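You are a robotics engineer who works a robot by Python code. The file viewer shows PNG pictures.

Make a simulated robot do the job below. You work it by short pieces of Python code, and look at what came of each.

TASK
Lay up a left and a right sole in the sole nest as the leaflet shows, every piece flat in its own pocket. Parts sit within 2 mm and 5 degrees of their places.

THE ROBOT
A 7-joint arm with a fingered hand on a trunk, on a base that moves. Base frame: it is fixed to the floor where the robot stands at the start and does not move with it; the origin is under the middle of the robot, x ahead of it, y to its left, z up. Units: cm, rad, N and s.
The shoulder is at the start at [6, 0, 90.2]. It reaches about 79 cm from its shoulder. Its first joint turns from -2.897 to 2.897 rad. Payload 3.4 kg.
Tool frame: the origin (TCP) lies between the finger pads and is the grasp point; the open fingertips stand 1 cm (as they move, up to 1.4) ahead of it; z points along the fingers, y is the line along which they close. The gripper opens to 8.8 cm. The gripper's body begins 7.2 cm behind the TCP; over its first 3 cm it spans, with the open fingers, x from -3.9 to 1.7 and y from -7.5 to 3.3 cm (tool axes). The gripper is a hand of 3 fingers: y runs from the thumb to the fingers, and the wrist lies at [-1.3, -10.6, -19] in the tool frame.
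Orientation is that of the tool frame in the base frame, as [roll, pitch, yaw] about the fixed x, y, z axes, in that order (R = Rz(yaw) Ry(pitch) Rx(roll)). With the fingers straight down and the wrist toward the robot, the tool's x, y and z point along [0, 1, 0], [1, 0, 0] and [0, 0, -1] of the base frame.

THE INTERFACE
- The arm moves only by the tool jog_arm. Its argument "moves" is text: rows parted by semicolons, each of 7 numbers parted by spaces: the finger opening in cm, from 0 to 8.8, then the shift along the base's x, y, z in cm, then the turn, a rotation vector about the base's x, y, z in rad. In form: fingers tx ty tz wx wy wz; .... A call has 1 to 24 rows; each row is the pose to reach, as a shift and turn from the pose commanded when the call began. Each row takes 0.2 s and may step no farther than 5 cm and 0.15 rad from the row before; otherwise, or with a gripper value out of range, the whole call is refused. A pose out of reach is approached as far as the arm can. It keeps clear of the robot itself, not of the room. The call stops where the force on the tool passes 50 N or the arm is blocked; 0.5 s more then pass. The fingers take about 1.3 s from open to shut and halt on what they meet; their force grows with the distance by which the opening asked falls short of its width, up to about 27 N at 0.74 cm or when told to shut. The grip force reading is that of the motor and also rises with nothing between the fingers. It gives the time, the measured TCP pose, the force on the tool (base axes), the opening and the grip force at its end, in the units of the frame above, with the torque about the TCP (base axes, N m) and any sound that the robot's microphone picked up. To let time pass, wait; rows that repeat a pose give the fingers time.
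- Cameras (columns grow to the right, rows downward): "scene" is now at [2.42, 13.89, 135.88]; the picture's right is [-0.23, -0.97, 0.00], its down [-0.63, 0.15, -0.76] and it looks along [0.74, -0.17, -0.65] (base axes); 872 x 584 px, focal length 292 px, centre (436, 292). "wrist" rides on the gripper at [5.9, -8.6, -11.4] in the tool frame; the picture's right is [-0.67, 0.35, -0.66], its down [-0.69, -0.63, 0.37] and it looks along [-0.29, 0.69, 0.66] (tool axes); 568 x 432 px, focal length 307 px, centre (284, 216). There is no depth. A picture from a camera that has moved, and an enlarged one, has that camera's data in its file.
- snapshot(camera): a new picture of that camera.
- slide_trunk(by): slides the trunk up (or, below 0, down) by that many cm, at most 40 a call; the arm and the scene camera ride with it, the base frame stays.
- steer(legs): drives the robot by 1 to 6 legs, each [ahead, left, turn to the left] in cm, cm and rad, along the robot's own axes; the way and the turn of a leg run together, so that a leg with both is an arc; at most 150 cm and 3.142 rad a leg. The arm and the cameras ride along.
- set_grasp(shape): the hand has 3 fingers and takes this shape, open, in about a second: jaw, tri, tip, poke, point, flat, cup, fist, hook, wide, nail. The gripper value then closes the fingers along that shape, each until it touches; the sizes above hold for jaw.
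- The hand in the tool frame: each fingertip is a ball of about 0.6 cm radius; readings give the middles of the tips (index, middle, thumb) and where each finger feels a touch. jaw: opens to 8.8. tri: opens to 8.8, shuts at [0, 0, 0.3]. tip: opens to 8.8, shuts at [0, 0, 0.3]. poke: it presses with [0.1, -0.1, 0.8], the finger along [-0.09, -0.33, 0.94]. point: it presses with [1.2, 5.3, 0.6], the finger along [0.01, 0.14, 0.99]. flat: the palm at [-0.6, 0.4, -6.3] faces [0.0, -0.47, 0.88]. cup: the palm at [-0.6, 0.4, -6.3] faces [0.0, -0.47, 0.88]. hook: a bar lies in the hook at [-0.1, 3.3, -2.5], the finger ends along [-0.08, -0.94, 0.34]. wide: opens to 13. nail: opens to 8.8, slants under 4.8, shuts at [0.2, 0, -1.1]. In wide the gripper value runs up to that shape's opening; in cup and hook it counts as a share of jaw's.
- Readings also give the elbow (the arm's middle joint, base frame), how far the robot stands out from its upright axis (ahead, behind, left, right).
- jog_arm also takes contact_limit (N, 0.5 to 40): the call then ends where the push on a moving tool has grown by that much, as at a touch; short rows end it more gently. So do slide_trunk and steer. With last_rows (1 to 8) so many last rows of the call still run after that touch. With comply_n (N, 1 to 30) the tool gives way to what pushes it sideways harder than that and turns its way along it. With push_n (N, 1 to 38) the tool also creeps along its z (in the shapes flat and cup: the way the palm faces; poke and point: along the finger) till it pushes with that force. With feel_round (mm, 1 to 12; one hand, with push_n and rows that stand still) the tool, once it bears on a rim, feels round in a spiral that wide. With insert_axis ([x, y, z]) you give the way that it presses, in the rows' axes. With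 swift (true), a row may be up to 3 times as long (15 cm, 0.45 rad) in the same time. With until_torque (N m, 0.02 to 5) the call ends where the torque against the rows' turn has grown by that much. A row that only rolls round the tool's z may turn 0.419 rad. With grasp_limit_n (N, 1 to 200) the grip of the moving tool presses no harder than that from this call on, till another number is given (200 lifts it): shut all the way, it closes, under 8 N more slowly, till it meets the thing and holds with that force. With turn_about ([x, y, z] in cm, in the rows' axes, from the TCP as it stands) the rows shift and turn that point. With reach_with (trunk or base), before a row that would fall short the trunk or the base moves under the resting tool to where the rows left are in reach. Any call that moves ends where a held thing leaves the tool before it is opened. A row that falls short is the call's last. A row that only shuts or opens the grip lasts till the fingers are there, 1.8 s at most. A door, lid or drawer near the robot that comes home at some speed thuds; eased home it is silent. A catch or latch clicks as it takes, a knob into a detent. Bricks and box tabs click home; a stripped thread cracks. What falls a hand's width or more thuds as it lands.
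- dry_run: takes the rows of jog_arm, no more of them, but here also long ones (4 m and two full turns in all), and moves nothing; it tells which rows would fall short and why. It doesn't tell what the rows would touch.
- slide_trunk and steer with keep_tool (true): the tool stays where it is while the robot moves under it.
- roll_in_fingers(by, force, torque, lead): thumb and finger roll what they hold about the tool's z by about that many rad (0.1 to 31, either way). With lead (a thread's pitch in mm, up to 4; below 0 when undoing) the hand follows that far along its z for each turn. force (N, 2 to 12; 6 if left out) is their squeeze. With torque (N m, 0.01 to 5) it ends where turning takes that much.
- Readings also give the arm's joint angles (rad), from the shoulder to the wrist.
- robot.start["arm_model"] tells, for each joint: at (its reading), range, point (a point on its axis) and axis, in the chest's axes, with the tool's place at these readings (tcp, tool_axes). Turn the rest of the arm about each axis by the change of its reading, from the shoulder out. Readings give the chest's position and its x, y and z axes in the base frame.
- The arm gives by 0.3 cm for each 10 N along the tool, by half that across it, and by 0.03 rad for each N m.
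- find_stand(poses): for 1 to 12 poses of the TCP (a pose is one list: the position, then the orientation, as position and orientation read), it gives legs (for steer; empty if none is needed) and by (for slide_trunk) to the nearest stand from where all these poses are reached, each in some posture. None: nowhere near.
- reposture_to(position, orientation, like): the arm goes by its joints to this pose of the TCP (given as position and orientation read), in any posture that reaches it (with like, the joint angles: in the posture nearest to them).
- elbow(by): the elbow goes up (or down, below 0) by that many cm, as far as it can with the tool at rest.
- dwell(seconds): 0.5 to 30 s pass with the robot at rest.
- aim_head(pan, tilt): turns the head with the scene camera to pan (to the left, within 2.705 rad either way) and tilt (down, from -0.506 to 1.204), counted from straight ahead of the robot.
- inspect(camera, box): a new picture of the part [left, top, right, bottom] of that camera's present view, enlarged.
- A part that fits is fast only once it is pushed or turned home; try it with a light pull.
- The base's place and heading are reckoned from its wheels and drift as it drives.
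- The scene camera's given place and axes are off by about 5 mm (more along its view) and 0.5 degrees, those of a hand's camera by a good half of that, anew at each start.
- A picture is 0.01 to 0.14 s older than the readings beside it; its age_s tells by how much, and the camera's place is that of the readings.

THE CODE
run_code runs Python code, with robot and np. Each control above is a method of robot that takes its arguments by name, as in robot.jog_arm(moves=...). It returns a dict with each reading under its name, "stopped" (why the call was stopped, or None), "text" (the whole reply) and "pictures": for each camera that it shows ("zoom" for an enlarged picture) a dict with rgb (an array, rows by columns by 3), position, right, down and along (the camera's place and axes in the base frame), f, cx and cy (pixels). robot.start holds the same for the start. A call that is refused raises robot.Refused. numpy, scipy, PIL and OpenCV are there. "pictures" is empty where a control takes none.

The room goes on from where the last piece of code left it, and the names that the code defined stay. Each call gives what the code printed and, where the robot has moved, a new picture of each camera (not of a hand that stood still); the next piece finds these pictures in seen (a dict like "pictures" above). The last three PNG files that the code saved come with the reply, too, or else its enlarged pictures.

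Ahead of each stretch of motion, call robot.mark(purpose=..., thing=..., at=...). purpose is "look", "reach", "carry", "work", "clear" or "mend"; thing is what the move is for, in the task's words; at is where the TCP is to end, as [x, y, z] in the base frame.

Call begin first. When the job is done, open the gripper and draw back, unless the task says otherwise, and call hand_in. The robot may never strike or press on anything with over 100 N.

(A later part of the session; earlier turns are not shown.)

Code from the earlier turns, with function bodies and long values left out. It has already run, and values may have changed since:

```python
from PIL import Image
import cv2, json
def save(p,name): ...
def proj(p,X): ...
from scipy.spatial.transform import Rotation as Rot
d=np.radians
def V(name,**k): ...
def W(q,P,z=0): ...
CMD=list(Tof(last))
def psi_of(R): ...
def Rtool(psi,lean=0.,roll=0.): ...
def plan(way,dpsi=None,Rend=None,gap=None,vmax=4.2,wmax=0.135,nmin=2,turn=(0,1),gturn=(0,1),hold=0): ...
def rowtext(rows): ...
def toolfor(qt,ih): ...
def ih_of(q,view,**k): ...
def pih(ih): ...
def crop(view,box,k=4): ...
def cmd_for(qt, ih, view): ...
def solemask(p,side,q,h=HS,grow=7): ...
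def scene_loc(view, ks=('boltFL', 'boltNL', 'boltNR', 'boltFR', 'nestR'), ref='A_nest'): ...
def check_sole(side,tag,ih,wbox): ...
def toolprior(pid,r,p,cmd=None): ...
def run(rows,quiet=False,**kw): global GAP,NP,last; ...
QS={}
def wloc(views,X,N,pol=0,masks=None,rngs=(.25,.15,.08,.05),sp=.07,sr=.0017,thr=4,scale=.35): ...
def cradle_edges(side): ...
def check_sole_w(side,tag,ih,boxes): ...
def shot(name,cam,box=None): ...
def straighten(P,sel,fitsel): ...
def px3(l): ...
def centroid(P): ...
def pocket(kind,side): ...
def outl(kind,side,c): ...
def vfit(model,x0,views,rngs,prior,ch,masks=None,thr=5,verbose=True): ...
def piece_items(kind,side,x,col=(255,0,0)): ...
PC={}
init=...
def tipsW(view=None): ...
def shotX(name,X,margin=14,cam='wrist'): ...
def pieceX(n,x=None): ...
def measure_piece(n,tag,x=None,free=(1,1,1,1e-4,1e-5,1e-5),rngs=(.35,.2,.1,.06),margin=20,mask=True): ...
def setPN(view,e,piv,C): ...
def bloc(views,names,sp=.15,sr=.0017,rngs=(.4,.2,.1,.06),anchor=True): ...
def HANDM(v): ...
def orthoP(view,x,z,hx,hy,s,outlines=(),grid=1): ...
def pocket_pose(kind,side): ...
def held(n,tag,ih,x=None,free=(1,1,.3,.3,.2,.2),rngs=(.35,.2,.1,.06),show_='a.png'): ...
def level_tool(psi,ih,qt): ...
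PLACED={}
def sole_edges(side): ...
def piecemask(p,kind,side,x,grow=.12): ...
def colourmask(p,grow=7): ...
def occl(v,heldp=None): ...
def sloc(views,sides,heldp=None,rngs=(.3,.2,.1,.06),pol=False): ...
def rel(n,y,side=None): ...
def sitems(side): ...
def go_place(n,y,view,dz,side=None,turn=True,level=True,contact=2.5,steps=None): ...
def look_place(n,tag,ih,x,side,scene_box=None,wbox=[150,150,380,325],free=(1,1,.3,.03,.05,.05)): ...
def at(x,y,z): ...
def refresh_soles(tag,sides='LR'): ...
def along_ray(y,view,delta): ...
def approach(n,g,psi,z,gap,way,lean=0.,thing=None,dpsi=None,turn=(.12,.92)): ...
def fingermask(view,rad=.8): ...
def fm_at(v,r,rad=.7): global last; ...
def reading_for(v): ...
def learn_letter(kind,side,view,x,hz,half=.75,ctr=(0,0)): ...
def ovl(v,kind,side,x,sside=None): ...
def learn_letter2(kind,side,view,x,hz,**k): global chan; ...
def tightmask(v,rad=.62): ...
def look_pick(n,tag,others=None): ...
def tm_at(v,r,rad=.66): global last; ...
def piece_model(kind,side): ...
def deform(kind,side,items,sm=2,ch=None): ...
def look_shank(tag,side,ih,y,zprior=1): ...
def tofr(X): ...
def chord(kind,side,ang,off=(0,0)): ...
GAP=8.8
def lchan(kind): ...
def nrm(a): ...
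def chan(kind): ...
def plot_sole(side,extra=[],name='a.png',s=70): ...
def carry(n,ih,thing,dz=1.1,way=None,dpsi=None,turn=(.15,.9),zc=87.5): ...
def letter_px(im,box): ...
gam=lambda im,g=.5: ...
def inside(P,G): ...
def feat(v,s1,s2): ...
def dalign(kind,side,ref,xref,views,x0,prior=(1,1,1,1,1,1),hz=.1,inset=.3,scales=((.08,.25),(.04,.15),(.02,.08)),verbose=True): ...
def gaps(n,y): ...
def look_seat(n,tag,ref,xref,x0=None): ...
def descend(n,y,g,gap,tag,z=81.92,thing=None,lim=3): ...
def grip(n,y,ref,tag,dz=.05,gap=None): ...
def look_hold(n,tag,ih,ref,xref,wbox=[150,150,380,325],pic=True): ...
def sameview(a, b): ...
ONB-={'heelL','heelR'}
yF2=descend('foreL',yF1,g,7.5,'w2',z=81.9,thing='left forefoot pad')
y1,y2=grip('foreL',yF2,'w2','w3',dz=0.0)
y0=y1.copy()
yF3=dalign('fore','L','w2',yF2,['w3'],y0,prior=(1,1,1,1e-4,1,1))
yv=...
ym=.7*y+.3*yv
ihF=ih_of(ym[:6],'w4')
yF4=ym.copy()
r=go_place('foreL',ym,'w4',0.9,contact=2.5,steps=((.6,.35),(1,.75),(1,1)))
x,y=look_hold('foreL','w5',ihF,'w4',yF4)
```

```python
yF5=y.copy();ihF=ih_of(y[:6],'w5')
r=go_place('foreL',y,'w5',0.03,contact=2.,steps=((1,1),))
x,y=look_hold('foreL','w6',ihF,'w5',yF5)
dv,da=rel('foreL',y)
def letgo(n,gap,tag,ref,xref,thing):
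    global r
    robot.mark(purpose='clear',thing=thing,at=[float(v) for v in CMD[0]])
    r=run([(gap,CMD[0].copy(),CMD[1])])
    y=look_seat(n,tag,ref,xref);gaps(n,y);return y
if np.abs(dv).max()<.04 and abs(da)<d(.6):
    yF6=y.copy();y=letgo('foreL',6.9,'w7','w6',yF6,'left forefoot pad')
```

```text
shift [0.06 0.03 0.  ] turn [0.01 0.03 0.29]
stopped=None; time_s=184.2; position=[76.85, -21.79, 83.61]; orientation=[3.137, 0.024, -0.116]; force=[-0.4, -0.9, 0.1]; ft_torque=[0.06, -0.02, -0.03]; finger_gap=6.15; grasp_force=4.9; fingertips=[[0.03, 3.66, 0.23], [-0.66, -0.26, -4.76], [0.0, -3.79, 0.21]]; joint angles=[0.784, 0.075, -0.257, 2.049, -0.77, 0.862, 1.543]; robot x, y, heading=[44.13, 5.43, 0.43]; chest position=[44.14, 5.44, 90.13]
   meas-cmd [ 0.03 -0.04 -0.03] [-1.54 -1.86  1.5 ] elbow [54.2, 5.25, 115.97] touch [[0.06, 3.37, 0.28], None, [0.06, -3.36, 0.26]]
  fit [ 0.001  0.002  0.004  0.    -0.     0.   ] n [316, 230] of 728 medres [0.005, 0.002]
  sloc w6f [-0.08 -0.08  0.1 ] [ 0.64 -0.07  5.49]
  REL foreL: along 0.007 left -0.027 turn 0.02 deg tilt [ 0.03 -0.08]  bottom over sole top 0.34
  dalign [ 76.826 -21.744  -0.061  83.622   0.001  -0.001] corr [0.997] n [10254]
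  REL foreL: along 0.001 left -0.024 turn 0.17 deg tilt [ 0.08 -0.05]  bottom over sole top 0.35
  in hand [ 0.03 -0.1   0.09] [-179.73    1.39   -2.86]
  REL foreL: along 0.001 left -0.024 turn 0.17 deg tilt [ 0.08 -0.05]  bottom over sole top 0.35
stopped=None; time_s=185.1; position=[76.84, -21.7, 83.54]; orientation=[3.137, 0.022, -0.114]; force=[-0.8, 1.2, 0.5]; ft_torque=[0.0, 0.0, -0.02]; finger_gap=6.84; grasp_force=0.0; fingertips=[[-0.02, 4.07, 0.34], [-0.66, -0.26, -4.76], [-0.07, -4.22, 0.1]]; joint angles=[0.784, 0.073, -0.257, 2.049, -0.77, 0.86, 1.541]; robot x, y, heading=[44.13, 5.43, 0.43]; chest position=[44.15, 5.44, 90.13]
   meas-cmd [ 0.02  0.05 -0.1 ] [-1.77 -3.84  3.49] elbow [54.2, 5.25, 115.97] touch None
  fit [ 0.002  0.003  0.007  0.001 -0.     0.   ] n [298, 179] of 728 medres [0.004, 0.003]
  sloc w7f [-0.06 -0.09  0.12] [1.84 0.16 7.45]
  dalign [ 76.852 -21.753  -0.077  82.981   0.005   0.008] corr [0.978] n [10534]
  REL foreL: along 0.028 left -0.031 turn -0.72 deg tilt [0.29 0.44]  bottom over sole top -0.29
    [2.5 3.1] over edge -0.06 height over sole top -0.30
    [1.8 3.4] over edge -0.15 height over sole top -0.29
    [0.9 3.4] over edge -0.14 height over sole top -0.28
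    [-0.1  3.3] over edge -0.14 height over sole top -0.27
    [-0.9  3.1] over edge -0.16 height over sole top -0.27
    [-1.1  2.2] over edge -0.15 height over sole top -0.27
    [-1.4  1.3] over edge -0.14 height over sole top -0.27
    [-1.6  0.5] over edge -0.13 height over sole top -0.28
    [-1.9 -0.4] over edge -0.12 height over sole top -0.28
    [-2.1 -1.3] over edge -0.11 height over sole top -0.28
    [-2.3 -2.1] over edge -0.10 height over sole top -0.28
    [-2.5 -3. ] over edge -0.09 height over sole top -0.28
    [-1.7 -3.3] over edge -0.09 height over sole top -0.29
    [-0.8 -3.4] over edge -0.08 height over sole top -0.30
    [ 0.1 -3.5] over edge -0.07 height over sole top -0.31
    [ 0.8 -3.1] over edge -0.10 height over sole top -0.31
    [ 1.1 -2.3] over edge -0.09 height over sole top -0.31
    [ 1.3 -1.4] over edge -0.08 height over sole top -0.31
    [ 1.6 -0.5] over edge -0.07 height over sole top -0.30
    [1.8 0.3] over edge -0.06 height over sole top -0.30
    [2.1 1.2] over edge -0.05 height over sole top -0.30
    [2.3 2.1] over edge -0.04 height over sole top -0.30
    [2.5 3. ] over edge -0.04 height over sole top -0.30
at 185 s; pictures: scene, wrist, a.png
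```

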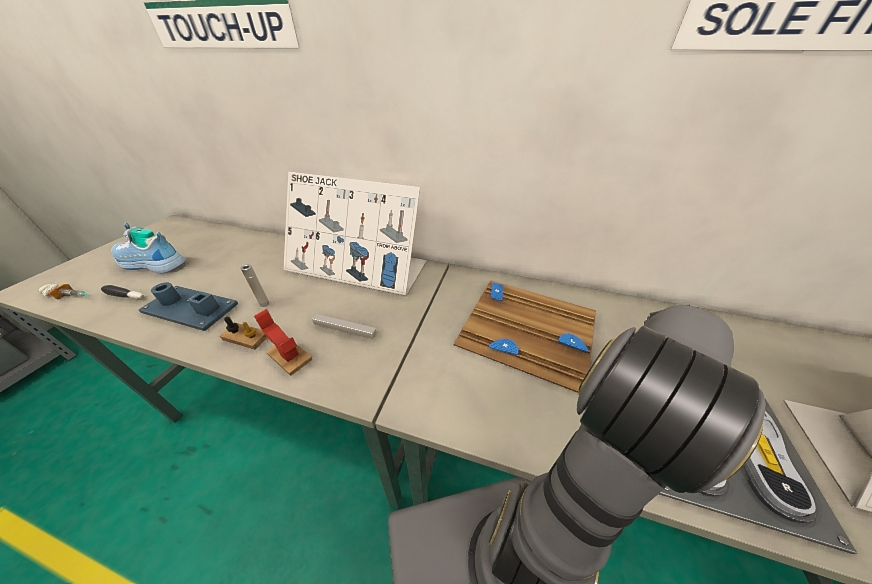

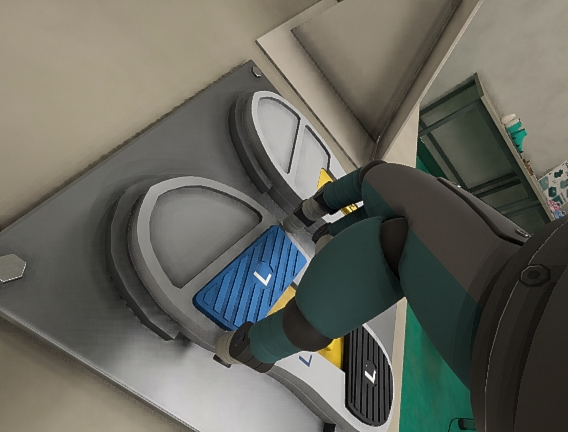

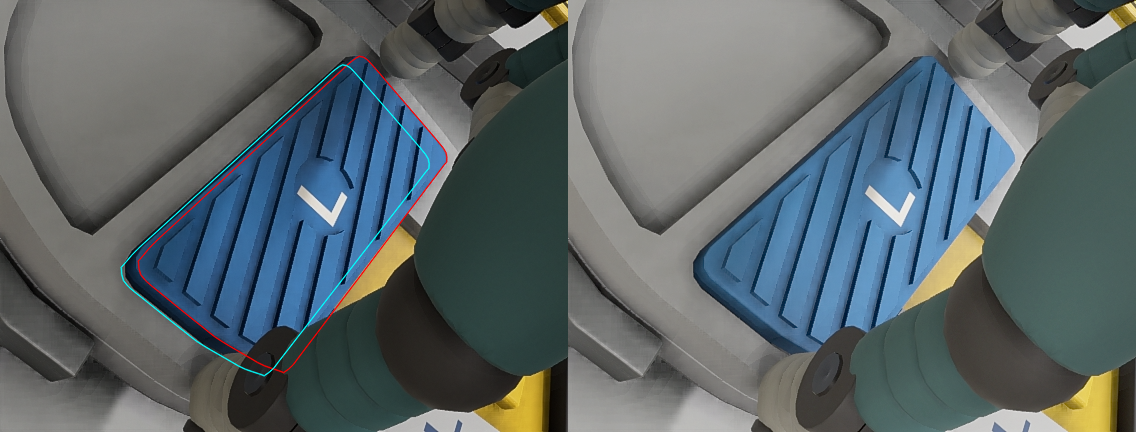

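```python
tp=pocket_pose('fore','L');PLACED['fore','L']=np.array([y[0],y[1],y[2],tp[3]+.25,0,0,.1,.55]);ONB-={'foreL'}
for a in (0,4,8,12,16): print(a,chord('fore','R',d(a)))
print(PC['foreR'])
def Rlean(psi,a): return Rtool(psi)@Rot.from_rotvec([0,a,0]).as_matrix()
for ang in (4,8):
  psi=PC['foreR'][2]+d(ang)
  for a in (8,11,14,17):
    R=Rlean(psi,d(a));e=np.r_[PC['foreR'][:2],81.9];w=e+R@[-1.3,-10.6,-19];print(ang,a,'wrist',w,np.linalg.norm(w-[49.6,7.9,90.2]).round(1))
    rows=plan([CMD[0]+[.4,.3,2],[92,-3,89],e+[-1,-.5,3],e],Rend=R,gap=4.1)
    rr=robot.dry_run(moves=rowtext(rows[-24:])) if len(rows)<=24 else None
    print('   ',len(rows),rr['text'][:300] if rr else None)
```

```text
0 (array([-0.02,  0.  ]), np.float64(3.287901617069486), np.float64(16.0), np.float64(15.7))
4 (array([-0.02, -0.  ]), np.float64(3.231661605683805), np.float64(12.1), np.float64(11.7))
8 (array([-0.02, -0.  ]), np.float64(3.1922245826883633), np.float64(8.1), np.float64(7.7))
12 (array([-0.02, -0.  ]), np.float64(3.169254014595378), np.float64(4.1), np.float64(3.7))
16 (array([-0.02, -0.01]), np.float64(3.1618676003556065), np.float64(0.1), np.float64(-0.3))
[106.69  14.39  -1.85  81.66   0.     0.     0.08   0.52]
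4 8 wrist [105.1   25.59 100.53] 59.2
    23 would fall short: row 18, 19, 20, 21, 22, 23 (row 18: the arm is stretched; short by 1.9 cm and 0.017 rad; no clear posture reaches the last pose from here; it does with the base 10.0 cm ahead and 0.0 to the left; it does with the tool turned by [0.279, -0.436, 0.052] rad about the base axes; with r
4 11 wrist [104.16  25.79 100.3 ] 58.3
    23 would fall short: row 18, 19, 20, 21, 22, 23 (row 18: the arm is stretched; short by 0.7 cm and 0.0 rad; the last pose is in reach with the trunk moved by 5.0 cm; with reach_with the robot looks for a place from which the rows are in reach)
fingertips at the last pose, as now bent (base frame): [[10
4 14 wrist [103.22  26.   100.02] 57.4
    23 every row is in reach
fingertips at the last pose, as now bent (base frame): [[106.0, 10.4, 81.6], [105.0, 15.0, 86.4], [107.7, 18.5, 81.7]]
4 17 wrist [102.3   26.2   99.69] 56.6
    23 every row is in reach
fingertips at the last pose, as now bent (base frame): [[106.0, 10.4, 81.6], [104.8, 15.0, 86.3], [107.7, 18.5, 81.7]]
8 8 wrist [104.33  25.45 100.53] 58.4
    23 would fall short: row 18, 19, 20, 21, 22, 23 (row 18: the arm is stretched; short by 0.9 cm and 0.0 rad; the last pose is in reach with the trunk moved by 10.0 cm; with reach_with the robot looks for a place from which the rows are in reach)
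fingertips at the last pose, as now bent (base frame): [[1
8 11 wrist [103.37  25.59 100.3 ] 57.5
    23 every row is in reach
fingertips at the last pose, as now bent (base frame): [[106.2, 10.3, 81.6], [105.2, 14.8, 86.5], [107.4, 18.6, 81.7]]
8 14 wrist [102.42  25.73 100.02] 56.6
    23 every row is in reach
fingertips at the last pose, as now bent (base frame): [[106.2, 10.3, 81.6], [105.0, 14.9, 86.4], [107.4, 18.6, 81.7]]
8 17 wrist [101.49  25.86  99.69] 55.7
    23 every row is in reach
fingertips at the last pose, as now bent (base frame): [[106.3, 10.3, 81.6], [104.7, 14.9, 86.3], [107.4, 18.5, 81.7]]
at 185 s; pictures: scene, wrist
```

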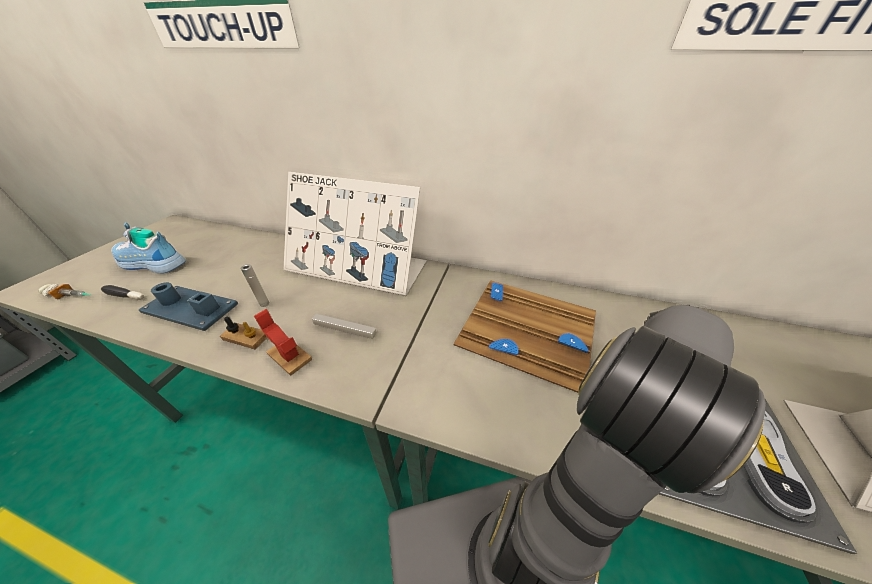

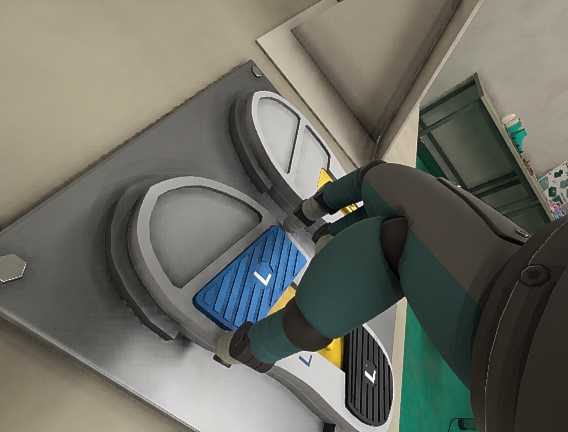

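```python
PC['foreR'][6:8]=[.1,.55]
psi=PC['foreR'][2]+d(6);print(np.degrees(psi))
r=approach('foreR',(-0.02,-0.2),psi,84.0,4.0,[[84,-13,88.5],[101,7.5,88]],lean=d(15),thing='right forefoot pad',turn=(.2,.9))
if r and not r['stopped']: y=look_pick('foreR','x1')
```

```text
-100.26793941205534
rows 20
DRY every row is in reach
fingertips at the last pose, as now bent (base frame): [[105.9, 10.4, 83.7], [104.7, 15.0, 88.4], [107.3, 18.6, 83.8]]
stopped=None; time_s=189.5; position=[106.68, 14.42, 84.01]; orientation=[3.138, -0.26, -0.178]; force=[-0.3, 0.1, 0.2]; ft_torque=[0.01, 0.02, 0.01]; finger_gap=4.01; grasp_force=0.2; fingertips=[[0.03, 2.61, 0.27], [-0.76, -0.27, -3.97], [-0.03, -2.7, 0.28]]; joint angles=[0.106, 1.094, 0.014, 0.494, -0.695, 1.674, 2.138]; robot x, y, heading=[44.13, 5.43, 0.43]; chest position=[44.24, 5.62, 90.08]
   meas-cmd [ 0.17 -0.05  0.01] [-3.1   2.39  0.28] elbow [73.19, 15.67, 99.08] touch None
  vfit [106.736  14.488  -1.857  81.66    0.      0.      0.1     0.55 ] n [80] of 133 medres [0.007]
  piece minus known [0.04 0.09] -0.13 tool [106.58  14.45  83.98] cmd [106.51  14.47  84.  ]
at 189 s; pictures: scene, wrist, a.png
```

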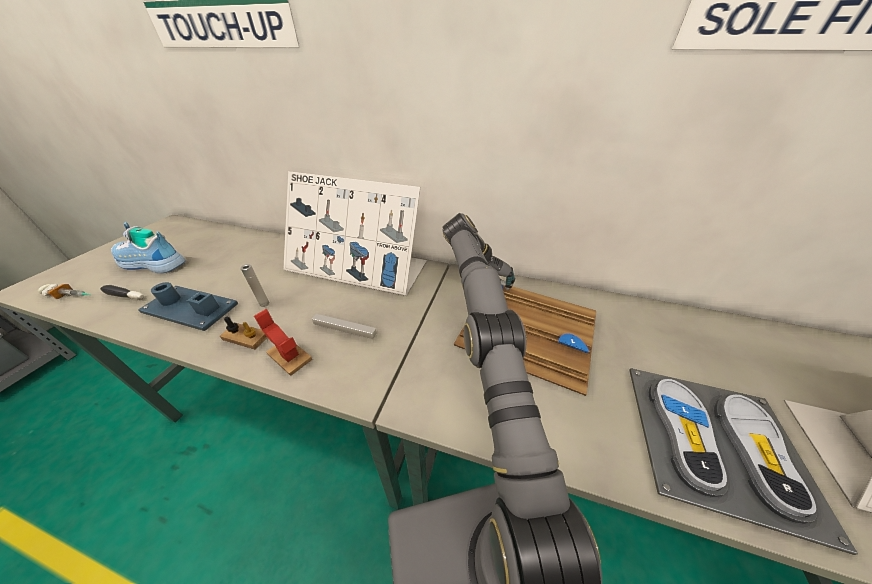

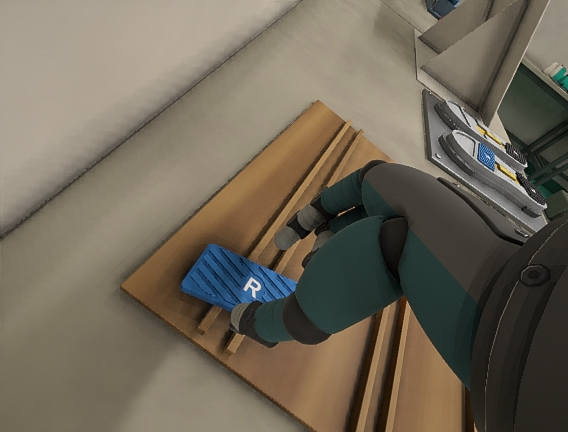

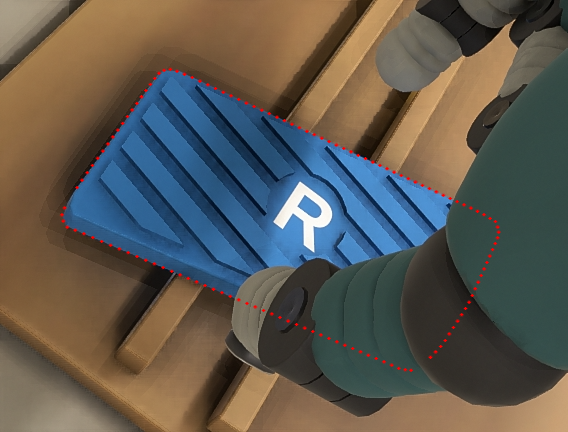

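```python
yG1=y.copy()
def railview(view,y,g,R,gap,z=81.2,s=80,half=5):
    p=V(view);c=y[:2];xs=np.arange(-half,half,1/s);X,Y=np.meshgrid(c[0]-xs,c[1]-xs,indexing='ij')
    uv=proj(p,np.c_[X.ravel(),Y.ravel(),np.full(X.size,z)]).reshape(X.shape+(2,)).astype(np.float32);im=cv2.remap(p['rgb'],uv[...,0]-.5,uv[...,1]-.5,cv2.INTER_CUBIC).copy()
    f=lambda P:(int((c[1]-P[1]+half)*s),int((c[0]-P[0]+half)*s));t=np.r_[W(y[:6],np.array([g]))[0][:2],81.92]
    for gp,col in gap:
      for sg in (-1,1):
        a=[t+R@[xx,sg*(gp/2+.9),.95] for xx in (-.35,.35)];cv2.line(im,f(a[0]),f(a[1]),col,2)
    cv2.circle(im,f(c),3,(255,0,0),-1);return im
shot('x1z','wrist',[150,180,380,355])
Image.fromarray(railview('x1z',yG1,(-.02,-.2),CMD[1],[(4.0,(255,0,0)),(3.1,(0,255,0))])).save('a.png')
refresh_soles('x1s');print(QS);save(V('x1s'),'b.png')
```

```text
  bolts 3 res 0.13
  sole L moved [-0.    0.02] -0.4 from nest [-0.06  0.07] -0.47
  sole R moved [0.   0.01] -0.05 from nest [-0.04  0.1 ] 0.21
{'L': array([ 73.78, -21.33,  -0.07,  82.72]), 'R': array([ 72.68, -32.61,  -0.13,  82.72])}
at 189 s; pictures: a.png, b.png
```

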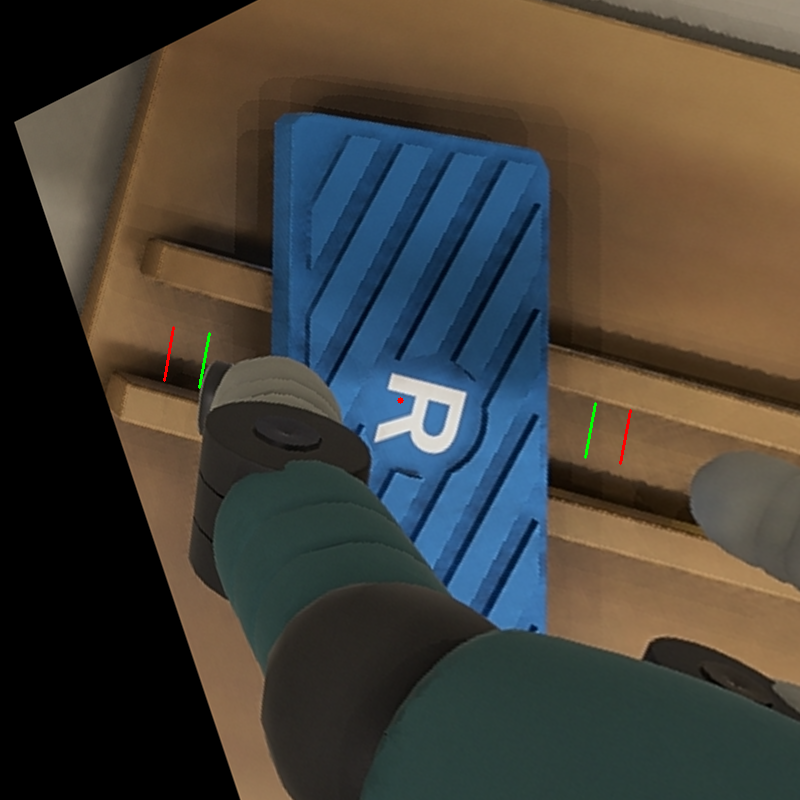

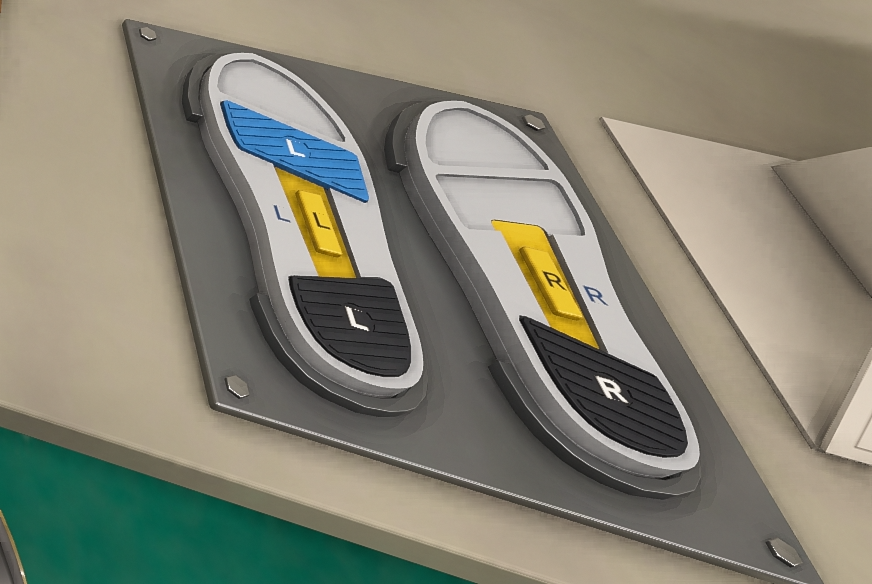

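```python
yG2=descend('foreR',yG1,(-.02,-.26),4.0,'x2',z=81.9,thing='right forefoot pad')
```

```text
target [106.48  14.54  81.9 ] from [106.58  14.45  83.98]
stopped=None; time_s=190.9; position=[106.57, 14.66, 82.02]; orientation=[3.14, -0.26, -0.178]; force=[-0.4, 0.1, 2.0]; ft_torque=[0.01, -0.01, -0.02]; finger_gap=4.01; grasp_force=0.0; fingertips=[[0.03, 2.61, 0.27], [-0.76, -0.27, -3.97], [0.03, -2.77, 0.3]]; joint angles=[0.103, 1.075, 0.012, 0.588, -0.688, 1.616, 2.189]; robot x, y, heading=[44.13, 5.43, 0.43]; chest position=[44.24, 5.61, 90.09]
   meas-cmd [0.09 0.12 0.12] [-1.19  2.04  0.8 ] elbow [72.75, 15.79, 99.43] touch [None, None, [-0.41, -2.9, 0.68]]
  vfit [106.744  14.511  -1.862  81.66    0.      0.      0.1     0.55 ] n [79] of 133 medres [0.007]
  in hand [0.15 0.04 0.32] [165.14   1.61  96.21]
  chord centre in tool [-0.1  -0.01  0.25] tips mid [ 0.   -0.05  0.  ]
at 191 s; pictures: scene, wrist, a.png
```

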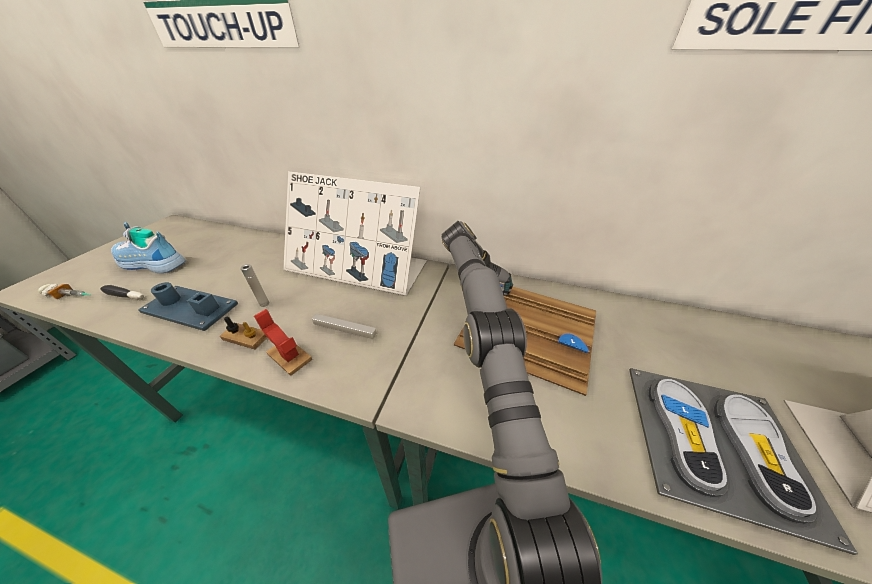

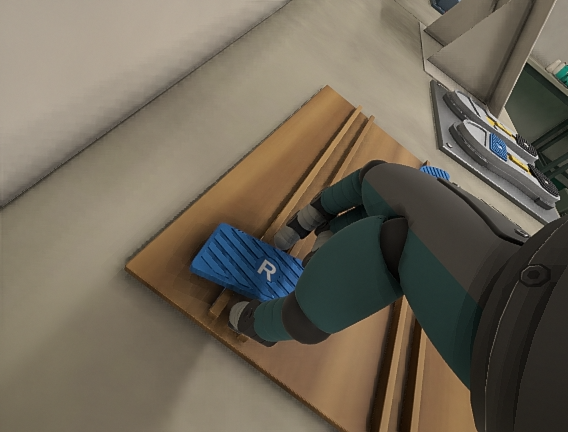

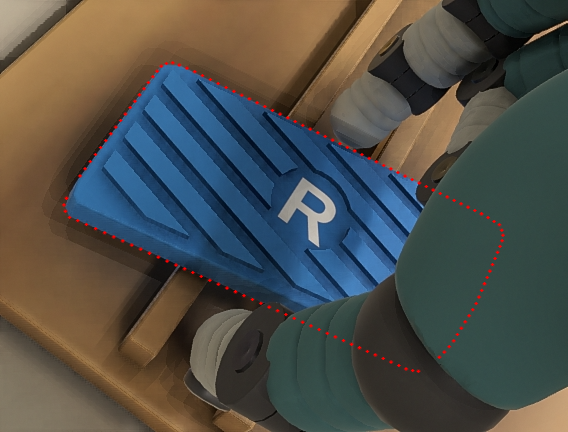

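```python
def grip(n,y,ref,tag,sh=(0,0,0),lim=5):
    k,s=init[n][:2];e=CMD[0]+np.array(sh,float)
    r=run([(GAP-.3,e,CMD[1]),(0.,e,CMD[1])],grasp_limit_n=lim)
    shot(tag+'f','wrist');shotX(tag,pieceX(n,y),20)
    y1=vfit(piece_model(k,s),y,[V(tag)],(.35,.2,.1,.06),[1,1,1,1e-6,.05,.05,1e-6,1e-6],chan(k),masks=[tightmask(tag,.72)]);pih(ih_of(y1[:6],tag))
    y2=dalign(k,s,ref,y,[tag],y1,prior=(1,1,1,.002,1,1));pih(ih_of(y2[:6],tag));save(dict(rgb=ovl(tag,k,s,y2)),'a.png');return y1,y2
y1,y2=grip('foreR',yG2,'x2','x3',sh=(.07,-.02,0),lim=4)
```

```text
stopped=None; time_s=192.2; position=[106.57, 14.63, 81.97]; orientation=[3.14, -0.26, -0.178]; force=[0.2, 1.0, 0.6]; ft_torque=[0.03, 0.03, -0.02]; finger_gap=3.05; grasp_force=2.8; fingertips=[[-0.03, 2.12, 0.3], [-0.77, -0.28, -4.5], [0.13, -2.07, 0.4]]; joint angles=[0.103, 1.075, 0.012, 0.59, -0.688, 1.614, 2.19]; robot x, y, heading=[44.13, 5.43, 0.43]; chest position=[44.23, 5.62, 90.08]
   meas-cmd [0.02 0.11 0.07] [-1.19  2.04  0.8 ] elbow [73.13, 15.98, 99.59] touch [[-0.11, 1.71, 0.29], None, [-0.05, -1.78, 0.37]]
  vfit [106.814  14.581  -1.889  81.66    0.002   0.009   0.1     0.55 ] n [68] of 133 medres [0.003]
  in hand [ 0.16 -0.06  0.3 ] [164.65   2.07  97.67]
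  dalign [106.801  14.585  -1.884  81.66   -0.008   0.001] corr [0.953] n [7773]
  in hand [ 0.15 -0.06  0.3 ] [165.25   2.39  97.34]
at 192 s; pictures: scene, wrist, a.png
```

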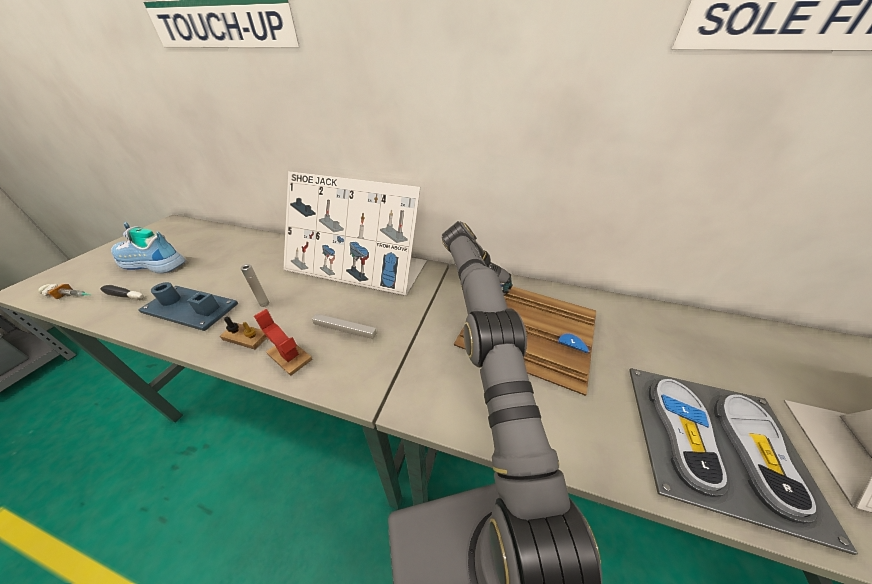

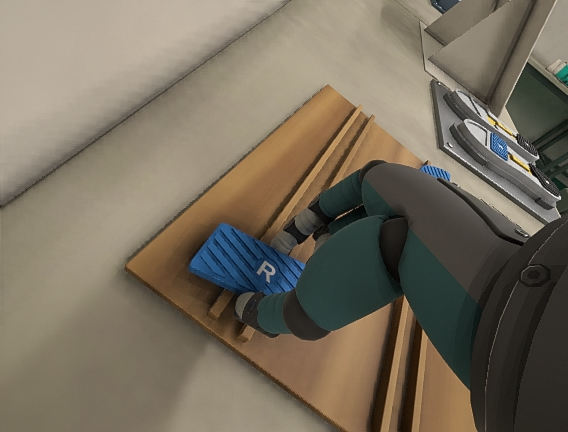

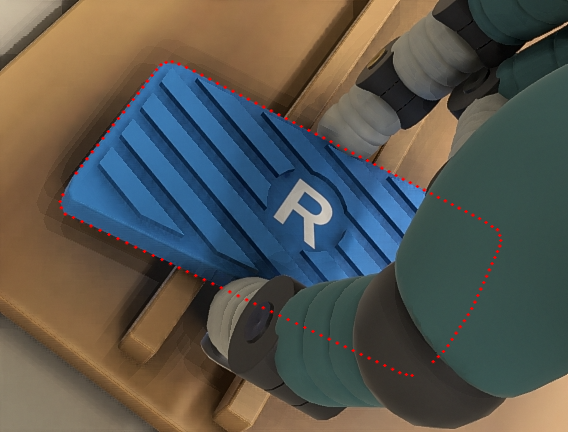

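```python
yG3=y2.copy();ihG=ih_of(yG3[:6],'x3')
learn_letter2('fore','R','x3',yG3,0.1,half=.85)
tp=pocket_pose('fore','R');tn,Rn=toolfor(np.array([tp[0],tp[1],tp[2],tp[3]+.55,0,0]),ihG);print(tn,np.degrees(psi_of(Rn)),'wrist',tn+Rn@[-1.3,-10.6,-19])
r=carry('foreR',ihG,'right forefoot pad',dz=1.1,turn=(.1,.9),zc=88.5)
if r and not r['stopped']:
    x,y=look_hold('foreR','x4',ihG,'x3',yG3)
    yv=vfit(piece_model('fore','R'),x,[V('x4')],(.3,.2,.1,.06),[1,1,.3,.03,.1,.1,1e-6,1e-6],chan('fore'),masks=[tightmask('x4',.72)]);rel('foreR',yv);pih(ih_of(yv[:6],'x4'))
```

```text
letter fore R 46 [-0.52 -0.46] [0.41 0.4 ]
[ 75.8  -33.06  83.52] 0.16430083040223958 wrist [ 65.35 -39.24 101.62]
rows 29
DRY every row is in reach
fingertips at the last pose, as now bent (base frame): [[77.9, -32.9, 84.3], [75.5, -34.9, 88.8], [73.7, -32.9, 84.4]]
stopped=None; time_s=199.0; position=[75.72, -32.97, 84.68]; orientation=[-3.138, -0.263, 1.574]; force=[-0.2, 0.2, -0.9]; ft_torque=[0.02, 0.0, 0.01]; finger_gap=2.61; grasp_force=3.0; fingertips=[[0.03, 2.04, 0.37], [-0.65, -0.28, -4.53], [0.17, -2.05, 0.29]]; joint angles=[1.443, 0.703, -0.387, 1.187, 0.939, 1.452, -1.438]; robot x, y, heading=[44.13, 5.43, 0.43]; chest position=[44.16, 5.3, 90.13]
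   meas-cmd [-0.08  0.09  0.06] [ 2.39 -4.01  1.26] elbow [58.91, -9.12, 107.61] touch [[-0.02, 1.65, 0.22], None, [0.16, -1.57, 0.33]]
  fit [-0.003 -0.     0.001 -0.    -0.001 -0.   ] n [222, 131] of 728 medres [0.004, 0.002]
  sloc x4f [-0.04 -0.05  0.1 ] [-0.29 -1.04 -0.54]
  REL foreR: along -0.036 left -0.036 turn 0.04 deg tilt [ 0.11 -0.33]  bottom over sole top 1.22
  dalign [ 75.733 -32.86   -0.184  84.388  -0.017   0.002] corr [0.943] n [7613]
  REL foreR: along 0.002 left -0.018 turn -3.02 deg tilt [-0.97  0.13]  bottom over sole top 1.12
  in hand [ 0.13 -0.02  0.4 ] [164.25   2.93 100.37]
  vfit [ 75.722 -32.857  -0.188  84.413  -0.024   0.025   0.1     0.55 ] n [112] of 179 medres [0.003]
  REL foreR: along -0.009 left -0.017 turn -3.22 deg tilt [-1.37  1.44]  bottom over sole top 1.14
  in hand [ 0.14 -0.03  0.37] [163.64   1.81 100.89]
at 199 s; pictures: scene, wrist, a.png
```

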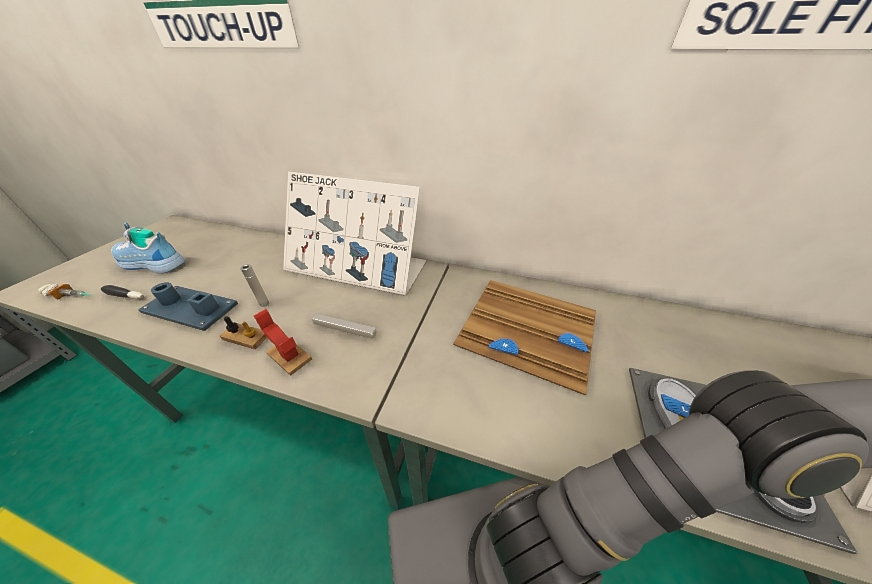

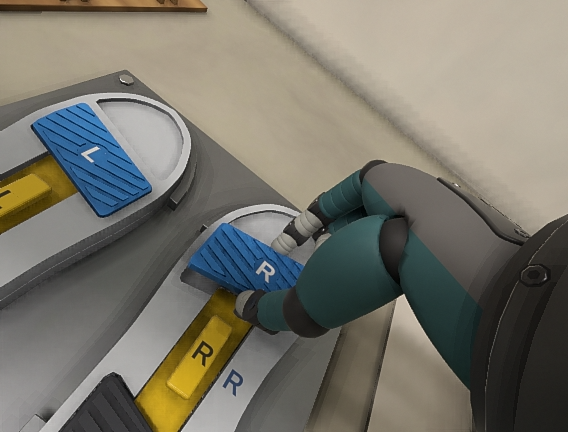

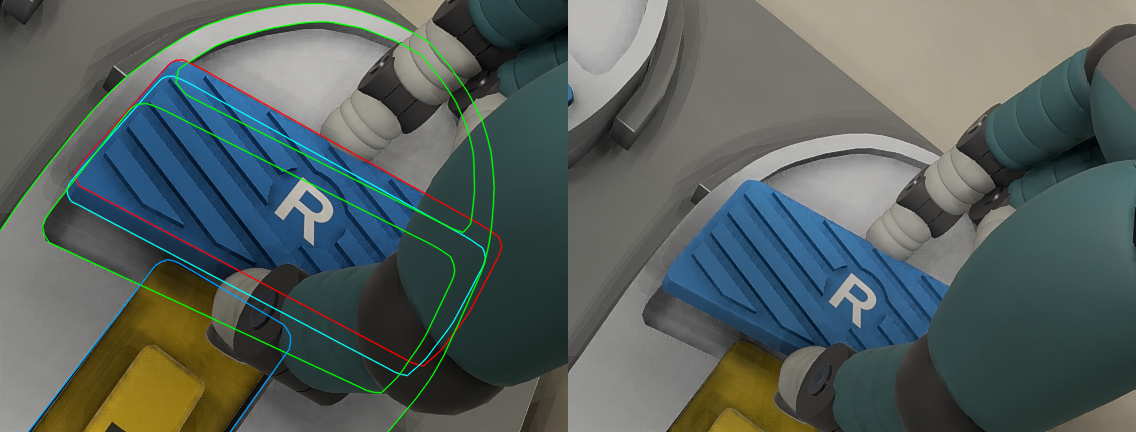

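```python
ym=.7*y+.3*yv;ihG=ih_of(ym[:6],'x4');yG4=ym.copy();rel('foreR',ym)
r=go_place('foreR',ym,'x4',0.85,contact=2.5,steps=((.6,.35),(1,.75),(1,1)))
x,y=look_hold('foreR','x5',ihG,'x4',yG4)
```

```text
REL foreR: along -0.001 left -0.018 turn -3.08 deg tilt [-1.09  0.52]  bottom over sole top 1.13
  shift [ 0.01  0.01 -0.  ] turn [ 1.1  -0.49  3.08]
stopped=None; time_s=200.0; position=[75.84, -33.01, 83.79]; orientation=[3.139, -0.28, 1.627]; force=[-1.4, 0.1, 0.8]; ft_torque=[-0.02, -0.03, 0.01]; finger_gap=2.62; grasp_force=3.3; fingertips=[[0.03, 2.04, 0.37], [-0.65, -0.28, -4.53], [-0.02, -2.06, 0.27]]; joint angles=[1.464, 0.752, -0.37, 1.136, 0.941, 1.497, -1.468]; robot x, y, heading=[44.13, 5.43, 0.43]; chest position=[44.15, 5.3, 90.13]
   meas-cmd [0.03 0.04 0.02] [ 0.47 -0.79 -1.21] elbow [59.2, -9.85, 106.97] touch [[-0.18, 1.86, 0.49], None, [0.11, -1.55, 0.22]]
  fit [-0.002  0.    -0.    -0.    -0.    -0.   ] n [212, 129] of 728 medres [0.004, 0.003]
  sloc x5f [-0.09 -0.03  0.13] [-0.08 -0.87  0.27]
  REL foreR: along -0.024 left -0.002 turn -0.04 deg tilt [-0.11  0.15]  bottom over sole top 0.30
  dalign [ 75.718 -32.886  -0.108  83.541  -0.009  -0.006] corr [0.983] n [7772]
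  REL foreR: along -0.009 left -0.046 turn 1.37 deg tilt [-0.52 -0.35]  bottom over sole top 0.27
  in hand [ 0.09 -0.02  0.4 ] [163.66   2.73  99.01]
at 200 s; pictures: scene, wrist, a.png
```

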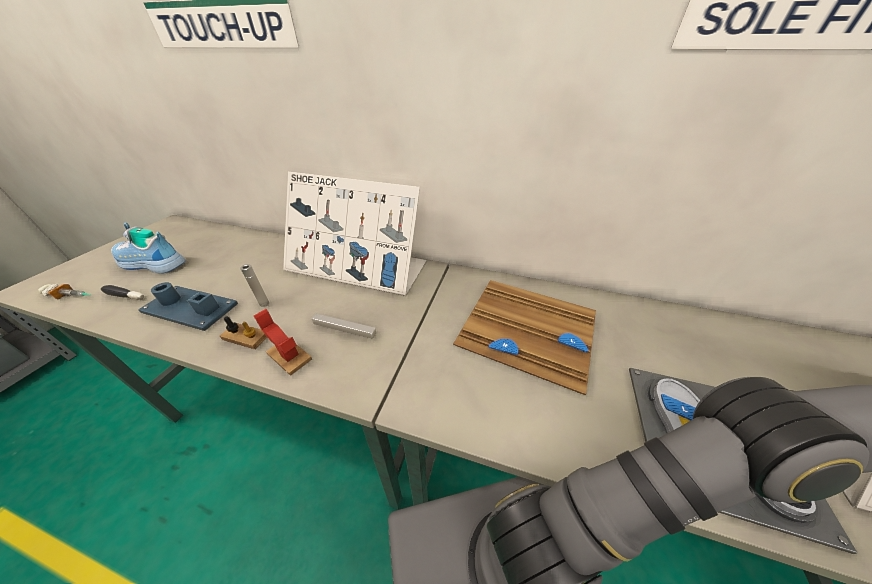

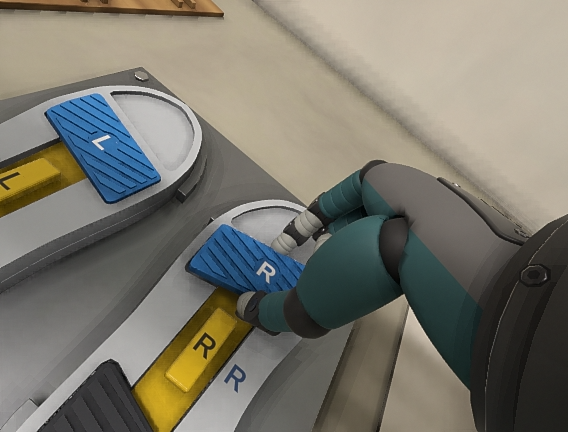

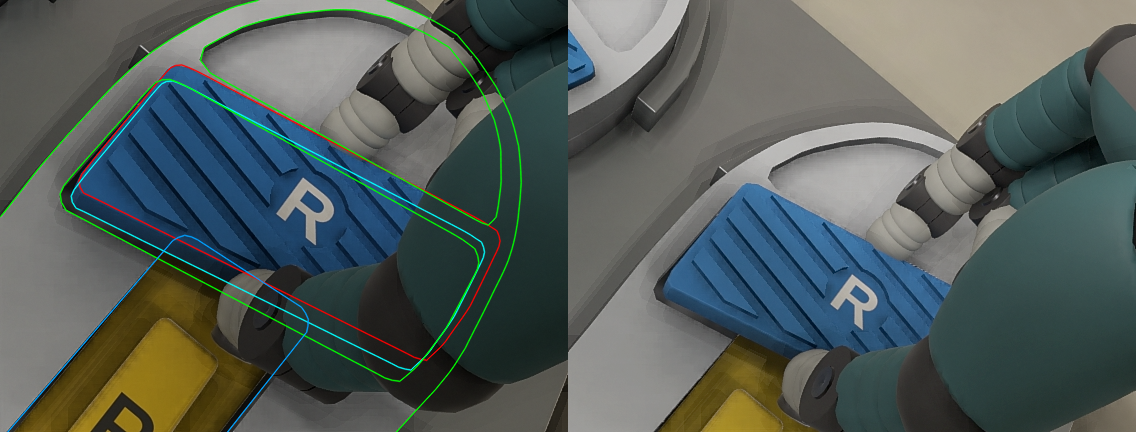

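```python
yG5=y.copy();ihG=ih_of(y[:6],'x5');ym=y.copy();ym[2]-=d(.2)
r=go_place('foreR',ym,'x5',0.3,contact=1.5,steps=((.7,.1),(1,.35),(1,.7),(1,1)))
x,y=look_hold('foreR','x6',ihG,'x5',yG5)
```

```text
shift [ 0.01  0.04 -0.  ] turn [ 0.53  0.35 -1.17]
STOPPED stopped in row 3: the force on the tool changed by as much as was asked; the commanded pose now lies on the row's line, as far along as the tool got
stopped=stopped in row 3: the force on the tool changed by as much as was asked; the commanded pose now lies on the row's line, as far along as the tool got; time_s=201.1; position=[75.89, -32.97, 83.78]; orientation=[3.136, -0.288, 1.615]; force=[-0.6, -0.6, 1.7]; ft_torque=[-0.01, -0.04, -0.03]; finger_gap=2.65; grasp_force=3.1; fingertips=[[0.03, 1.97, 0.25], [-0.65, -0.28, -4.53], [0.0, -2.12, 0.26]]; joint angles=[1.463, 0.749, -0.37, 1.145, 0.946, 1.491, -1.456]; robot x, y, heading=[44.13, 5.43, 0.43]; chest position=[44.15, 5.3, 90.13]
touch [[-0.21, 1.8, 0.52], None, [0.07, -1.6, 0.37]]
  fit [-0.003 -0.    -0.001 -0.    -0.001 -0.   ] n [210, 131] of 728 medres [0.004, 0.002]
  sloc x6f [-0.14 -0.06  0.04] [-0.23 -1.49 -0.29]
  REL foreR: along 0.035 left 0.001 turn 0.51 deg tilt [-0.1  -0.44]  bottom over sole top 0.25
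  dalign [ 75.737 -32.851  -0.125  83.534  -0.004  -0.012] corr [0.99] n [7865]
  REL foreR: along 0.005 left -0.010 turn 0.37 deg tilt [-0.2  -0.69]  bottom over sole top 0.26
  in hand [ 0.08 -0.05  0.39] [163.58   3.02  99.06]
at 201 s; pictures: scene, wrist, a.png
```

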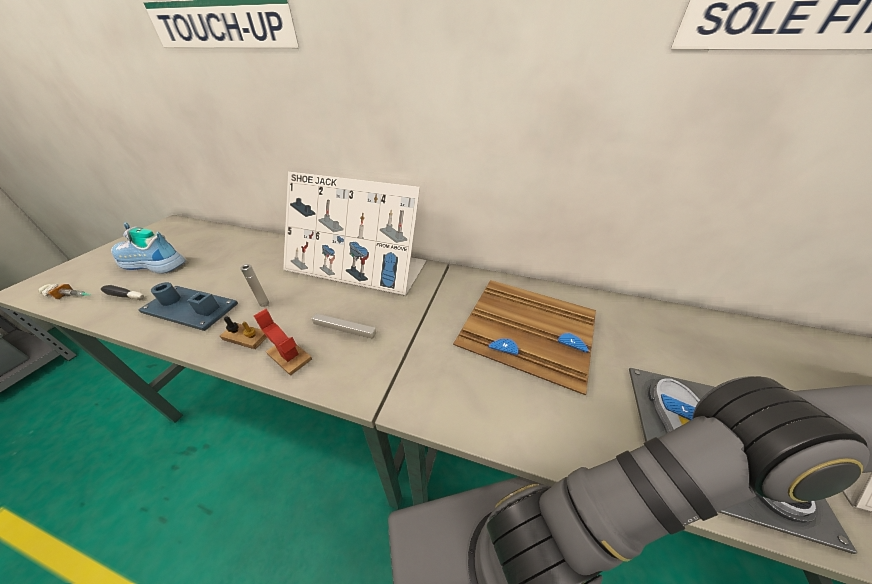

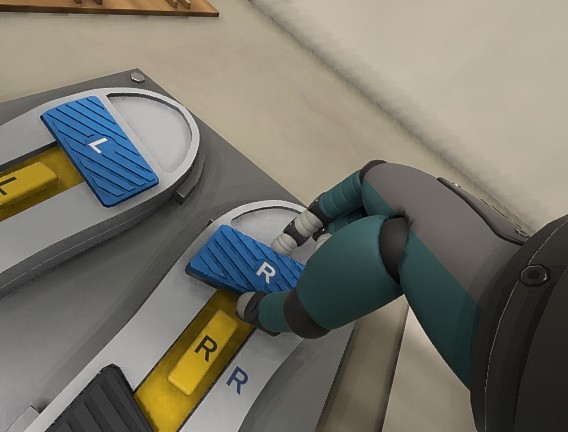

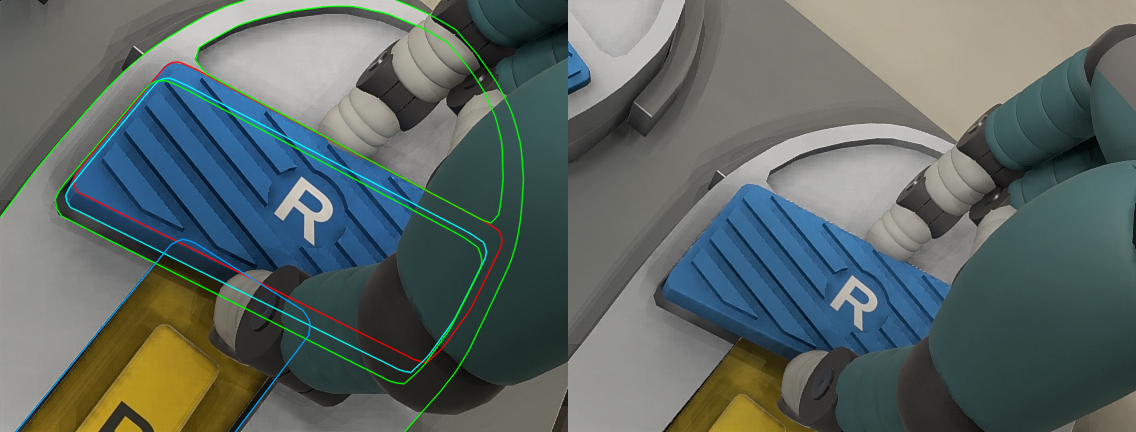

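```python
yG6=y.copy()
robot.mark(purpose='clear',thing='right forefoot pad',at=[float(v) for v in CMD[0]])
e=CMD[0]+[0,0,.05]
r=run([(0.,e,CMD[1]),(3.4,e,CMD[1])])
y=look_seat('foreR','x7','x6',yG6);gaps('foreR',y)
```

```text
stopped=None; time_s=202.5; position=[75.85, -33.01, 83.9]; orientation=[-3.137, -0.286, 1.613]; force=[1.4, 0.1, -0.6]; ft_torque=[-0.01, 0.0, 0.01]; finger_gap=3.32; grasp_force=0.0; fingertips=[[-0.01, 2.3, 0.39], [-0.68, -0.33, -4.1], [-0.02, -2.28, 0.32]]; joint angles=[1.461, 0.749, -0.374, 1.141, 0.939, 1.492, -1.45]; robot x, y, heading=[44.13, 5.43, 0.43]; chest position=[44.16, 5.3, 90.13]
   meas-cmd [0.03 0.01 0.12] [-0.29  2.13  1.14] elbow [59.08, -10.1, 107.11] touch None
  fit [-0.006 -0.001  0.    -0.    -0.001 -0.   ] n [227, 140] of 728 medres [0.004, 0.002]
  sloc x7f [-0.09  0.01  0.12] [-0.1  -1.95 -1.11]
  dalign [ 75.688 -32.878  -0.139  82.964  -0.004  -0.008] corr [0.977] n [7717]
  REL foreR: along -0.040 left -0.043 turn -0.44 deg tilt [-0.25 -0.48]  bottom over sole top -0.31
    [ 2.5 -3. ] over edge -0.16 height over sole top -0.28
    [ 2.3 -2.1] over edge -0.17 height over sole top -0.28
    [ 2.1 -1.2] over edge -0.16 height over sole top -0.28
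    [ 1.8 -0.3] over edge -0.15 height over sole top -0.29
    [1.6 0.5] over edge -0.15 height over sole top -0.29
    [1.3 1.4] over edge -0.14 height over sole top -0.30
    [1.1 2.3] over edge -0.13 height over sole top -0.30
    [0.8 3.1] over edge -0.13 height over sole top -0.31
    [0.1 3.5] over edge -0.14 height over sole top -0.32
    [-0.8  3.4] over edge -0.14 height over sole top -0.32
    [-1.7  3.3] over edge -0.13 height over sole top -0.33
    [-2.5  3. ] over edge -0.10 height over sole top -0.34
    [-2.3  2.1] over edge -0.07 height over sole top -0.33
    [-2.1  1.3] over edge -0.07 height over sole top -0.33
    [-1.9  0.4] over edge -0.06 height over sole top -0.32
    [-1.6 -0.5] over edge -0.05 height over sole top -0.32
    [-1.4 -1.3] over edge -0.05 height over sole top -0.31
    [-1.1 -2.2] over edge -0.04 height over sole top -0.31
    [-0.9 -3.1] over edge -0.03 height over sole top -0.30
    [-0.1 -3.3] over edge -0.05 height over sole top -0.30
    [ 0.9 -3.4] over edge -0.05 height over sole top -0.29
    [ 1.8 -3.4] over edge -0.04 height over sole top -0.28
    [ 2.5 -3.1] over edge -0.14 height over sole top -0.27
at 203 s; pictures: scene, wrist, a.png
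```

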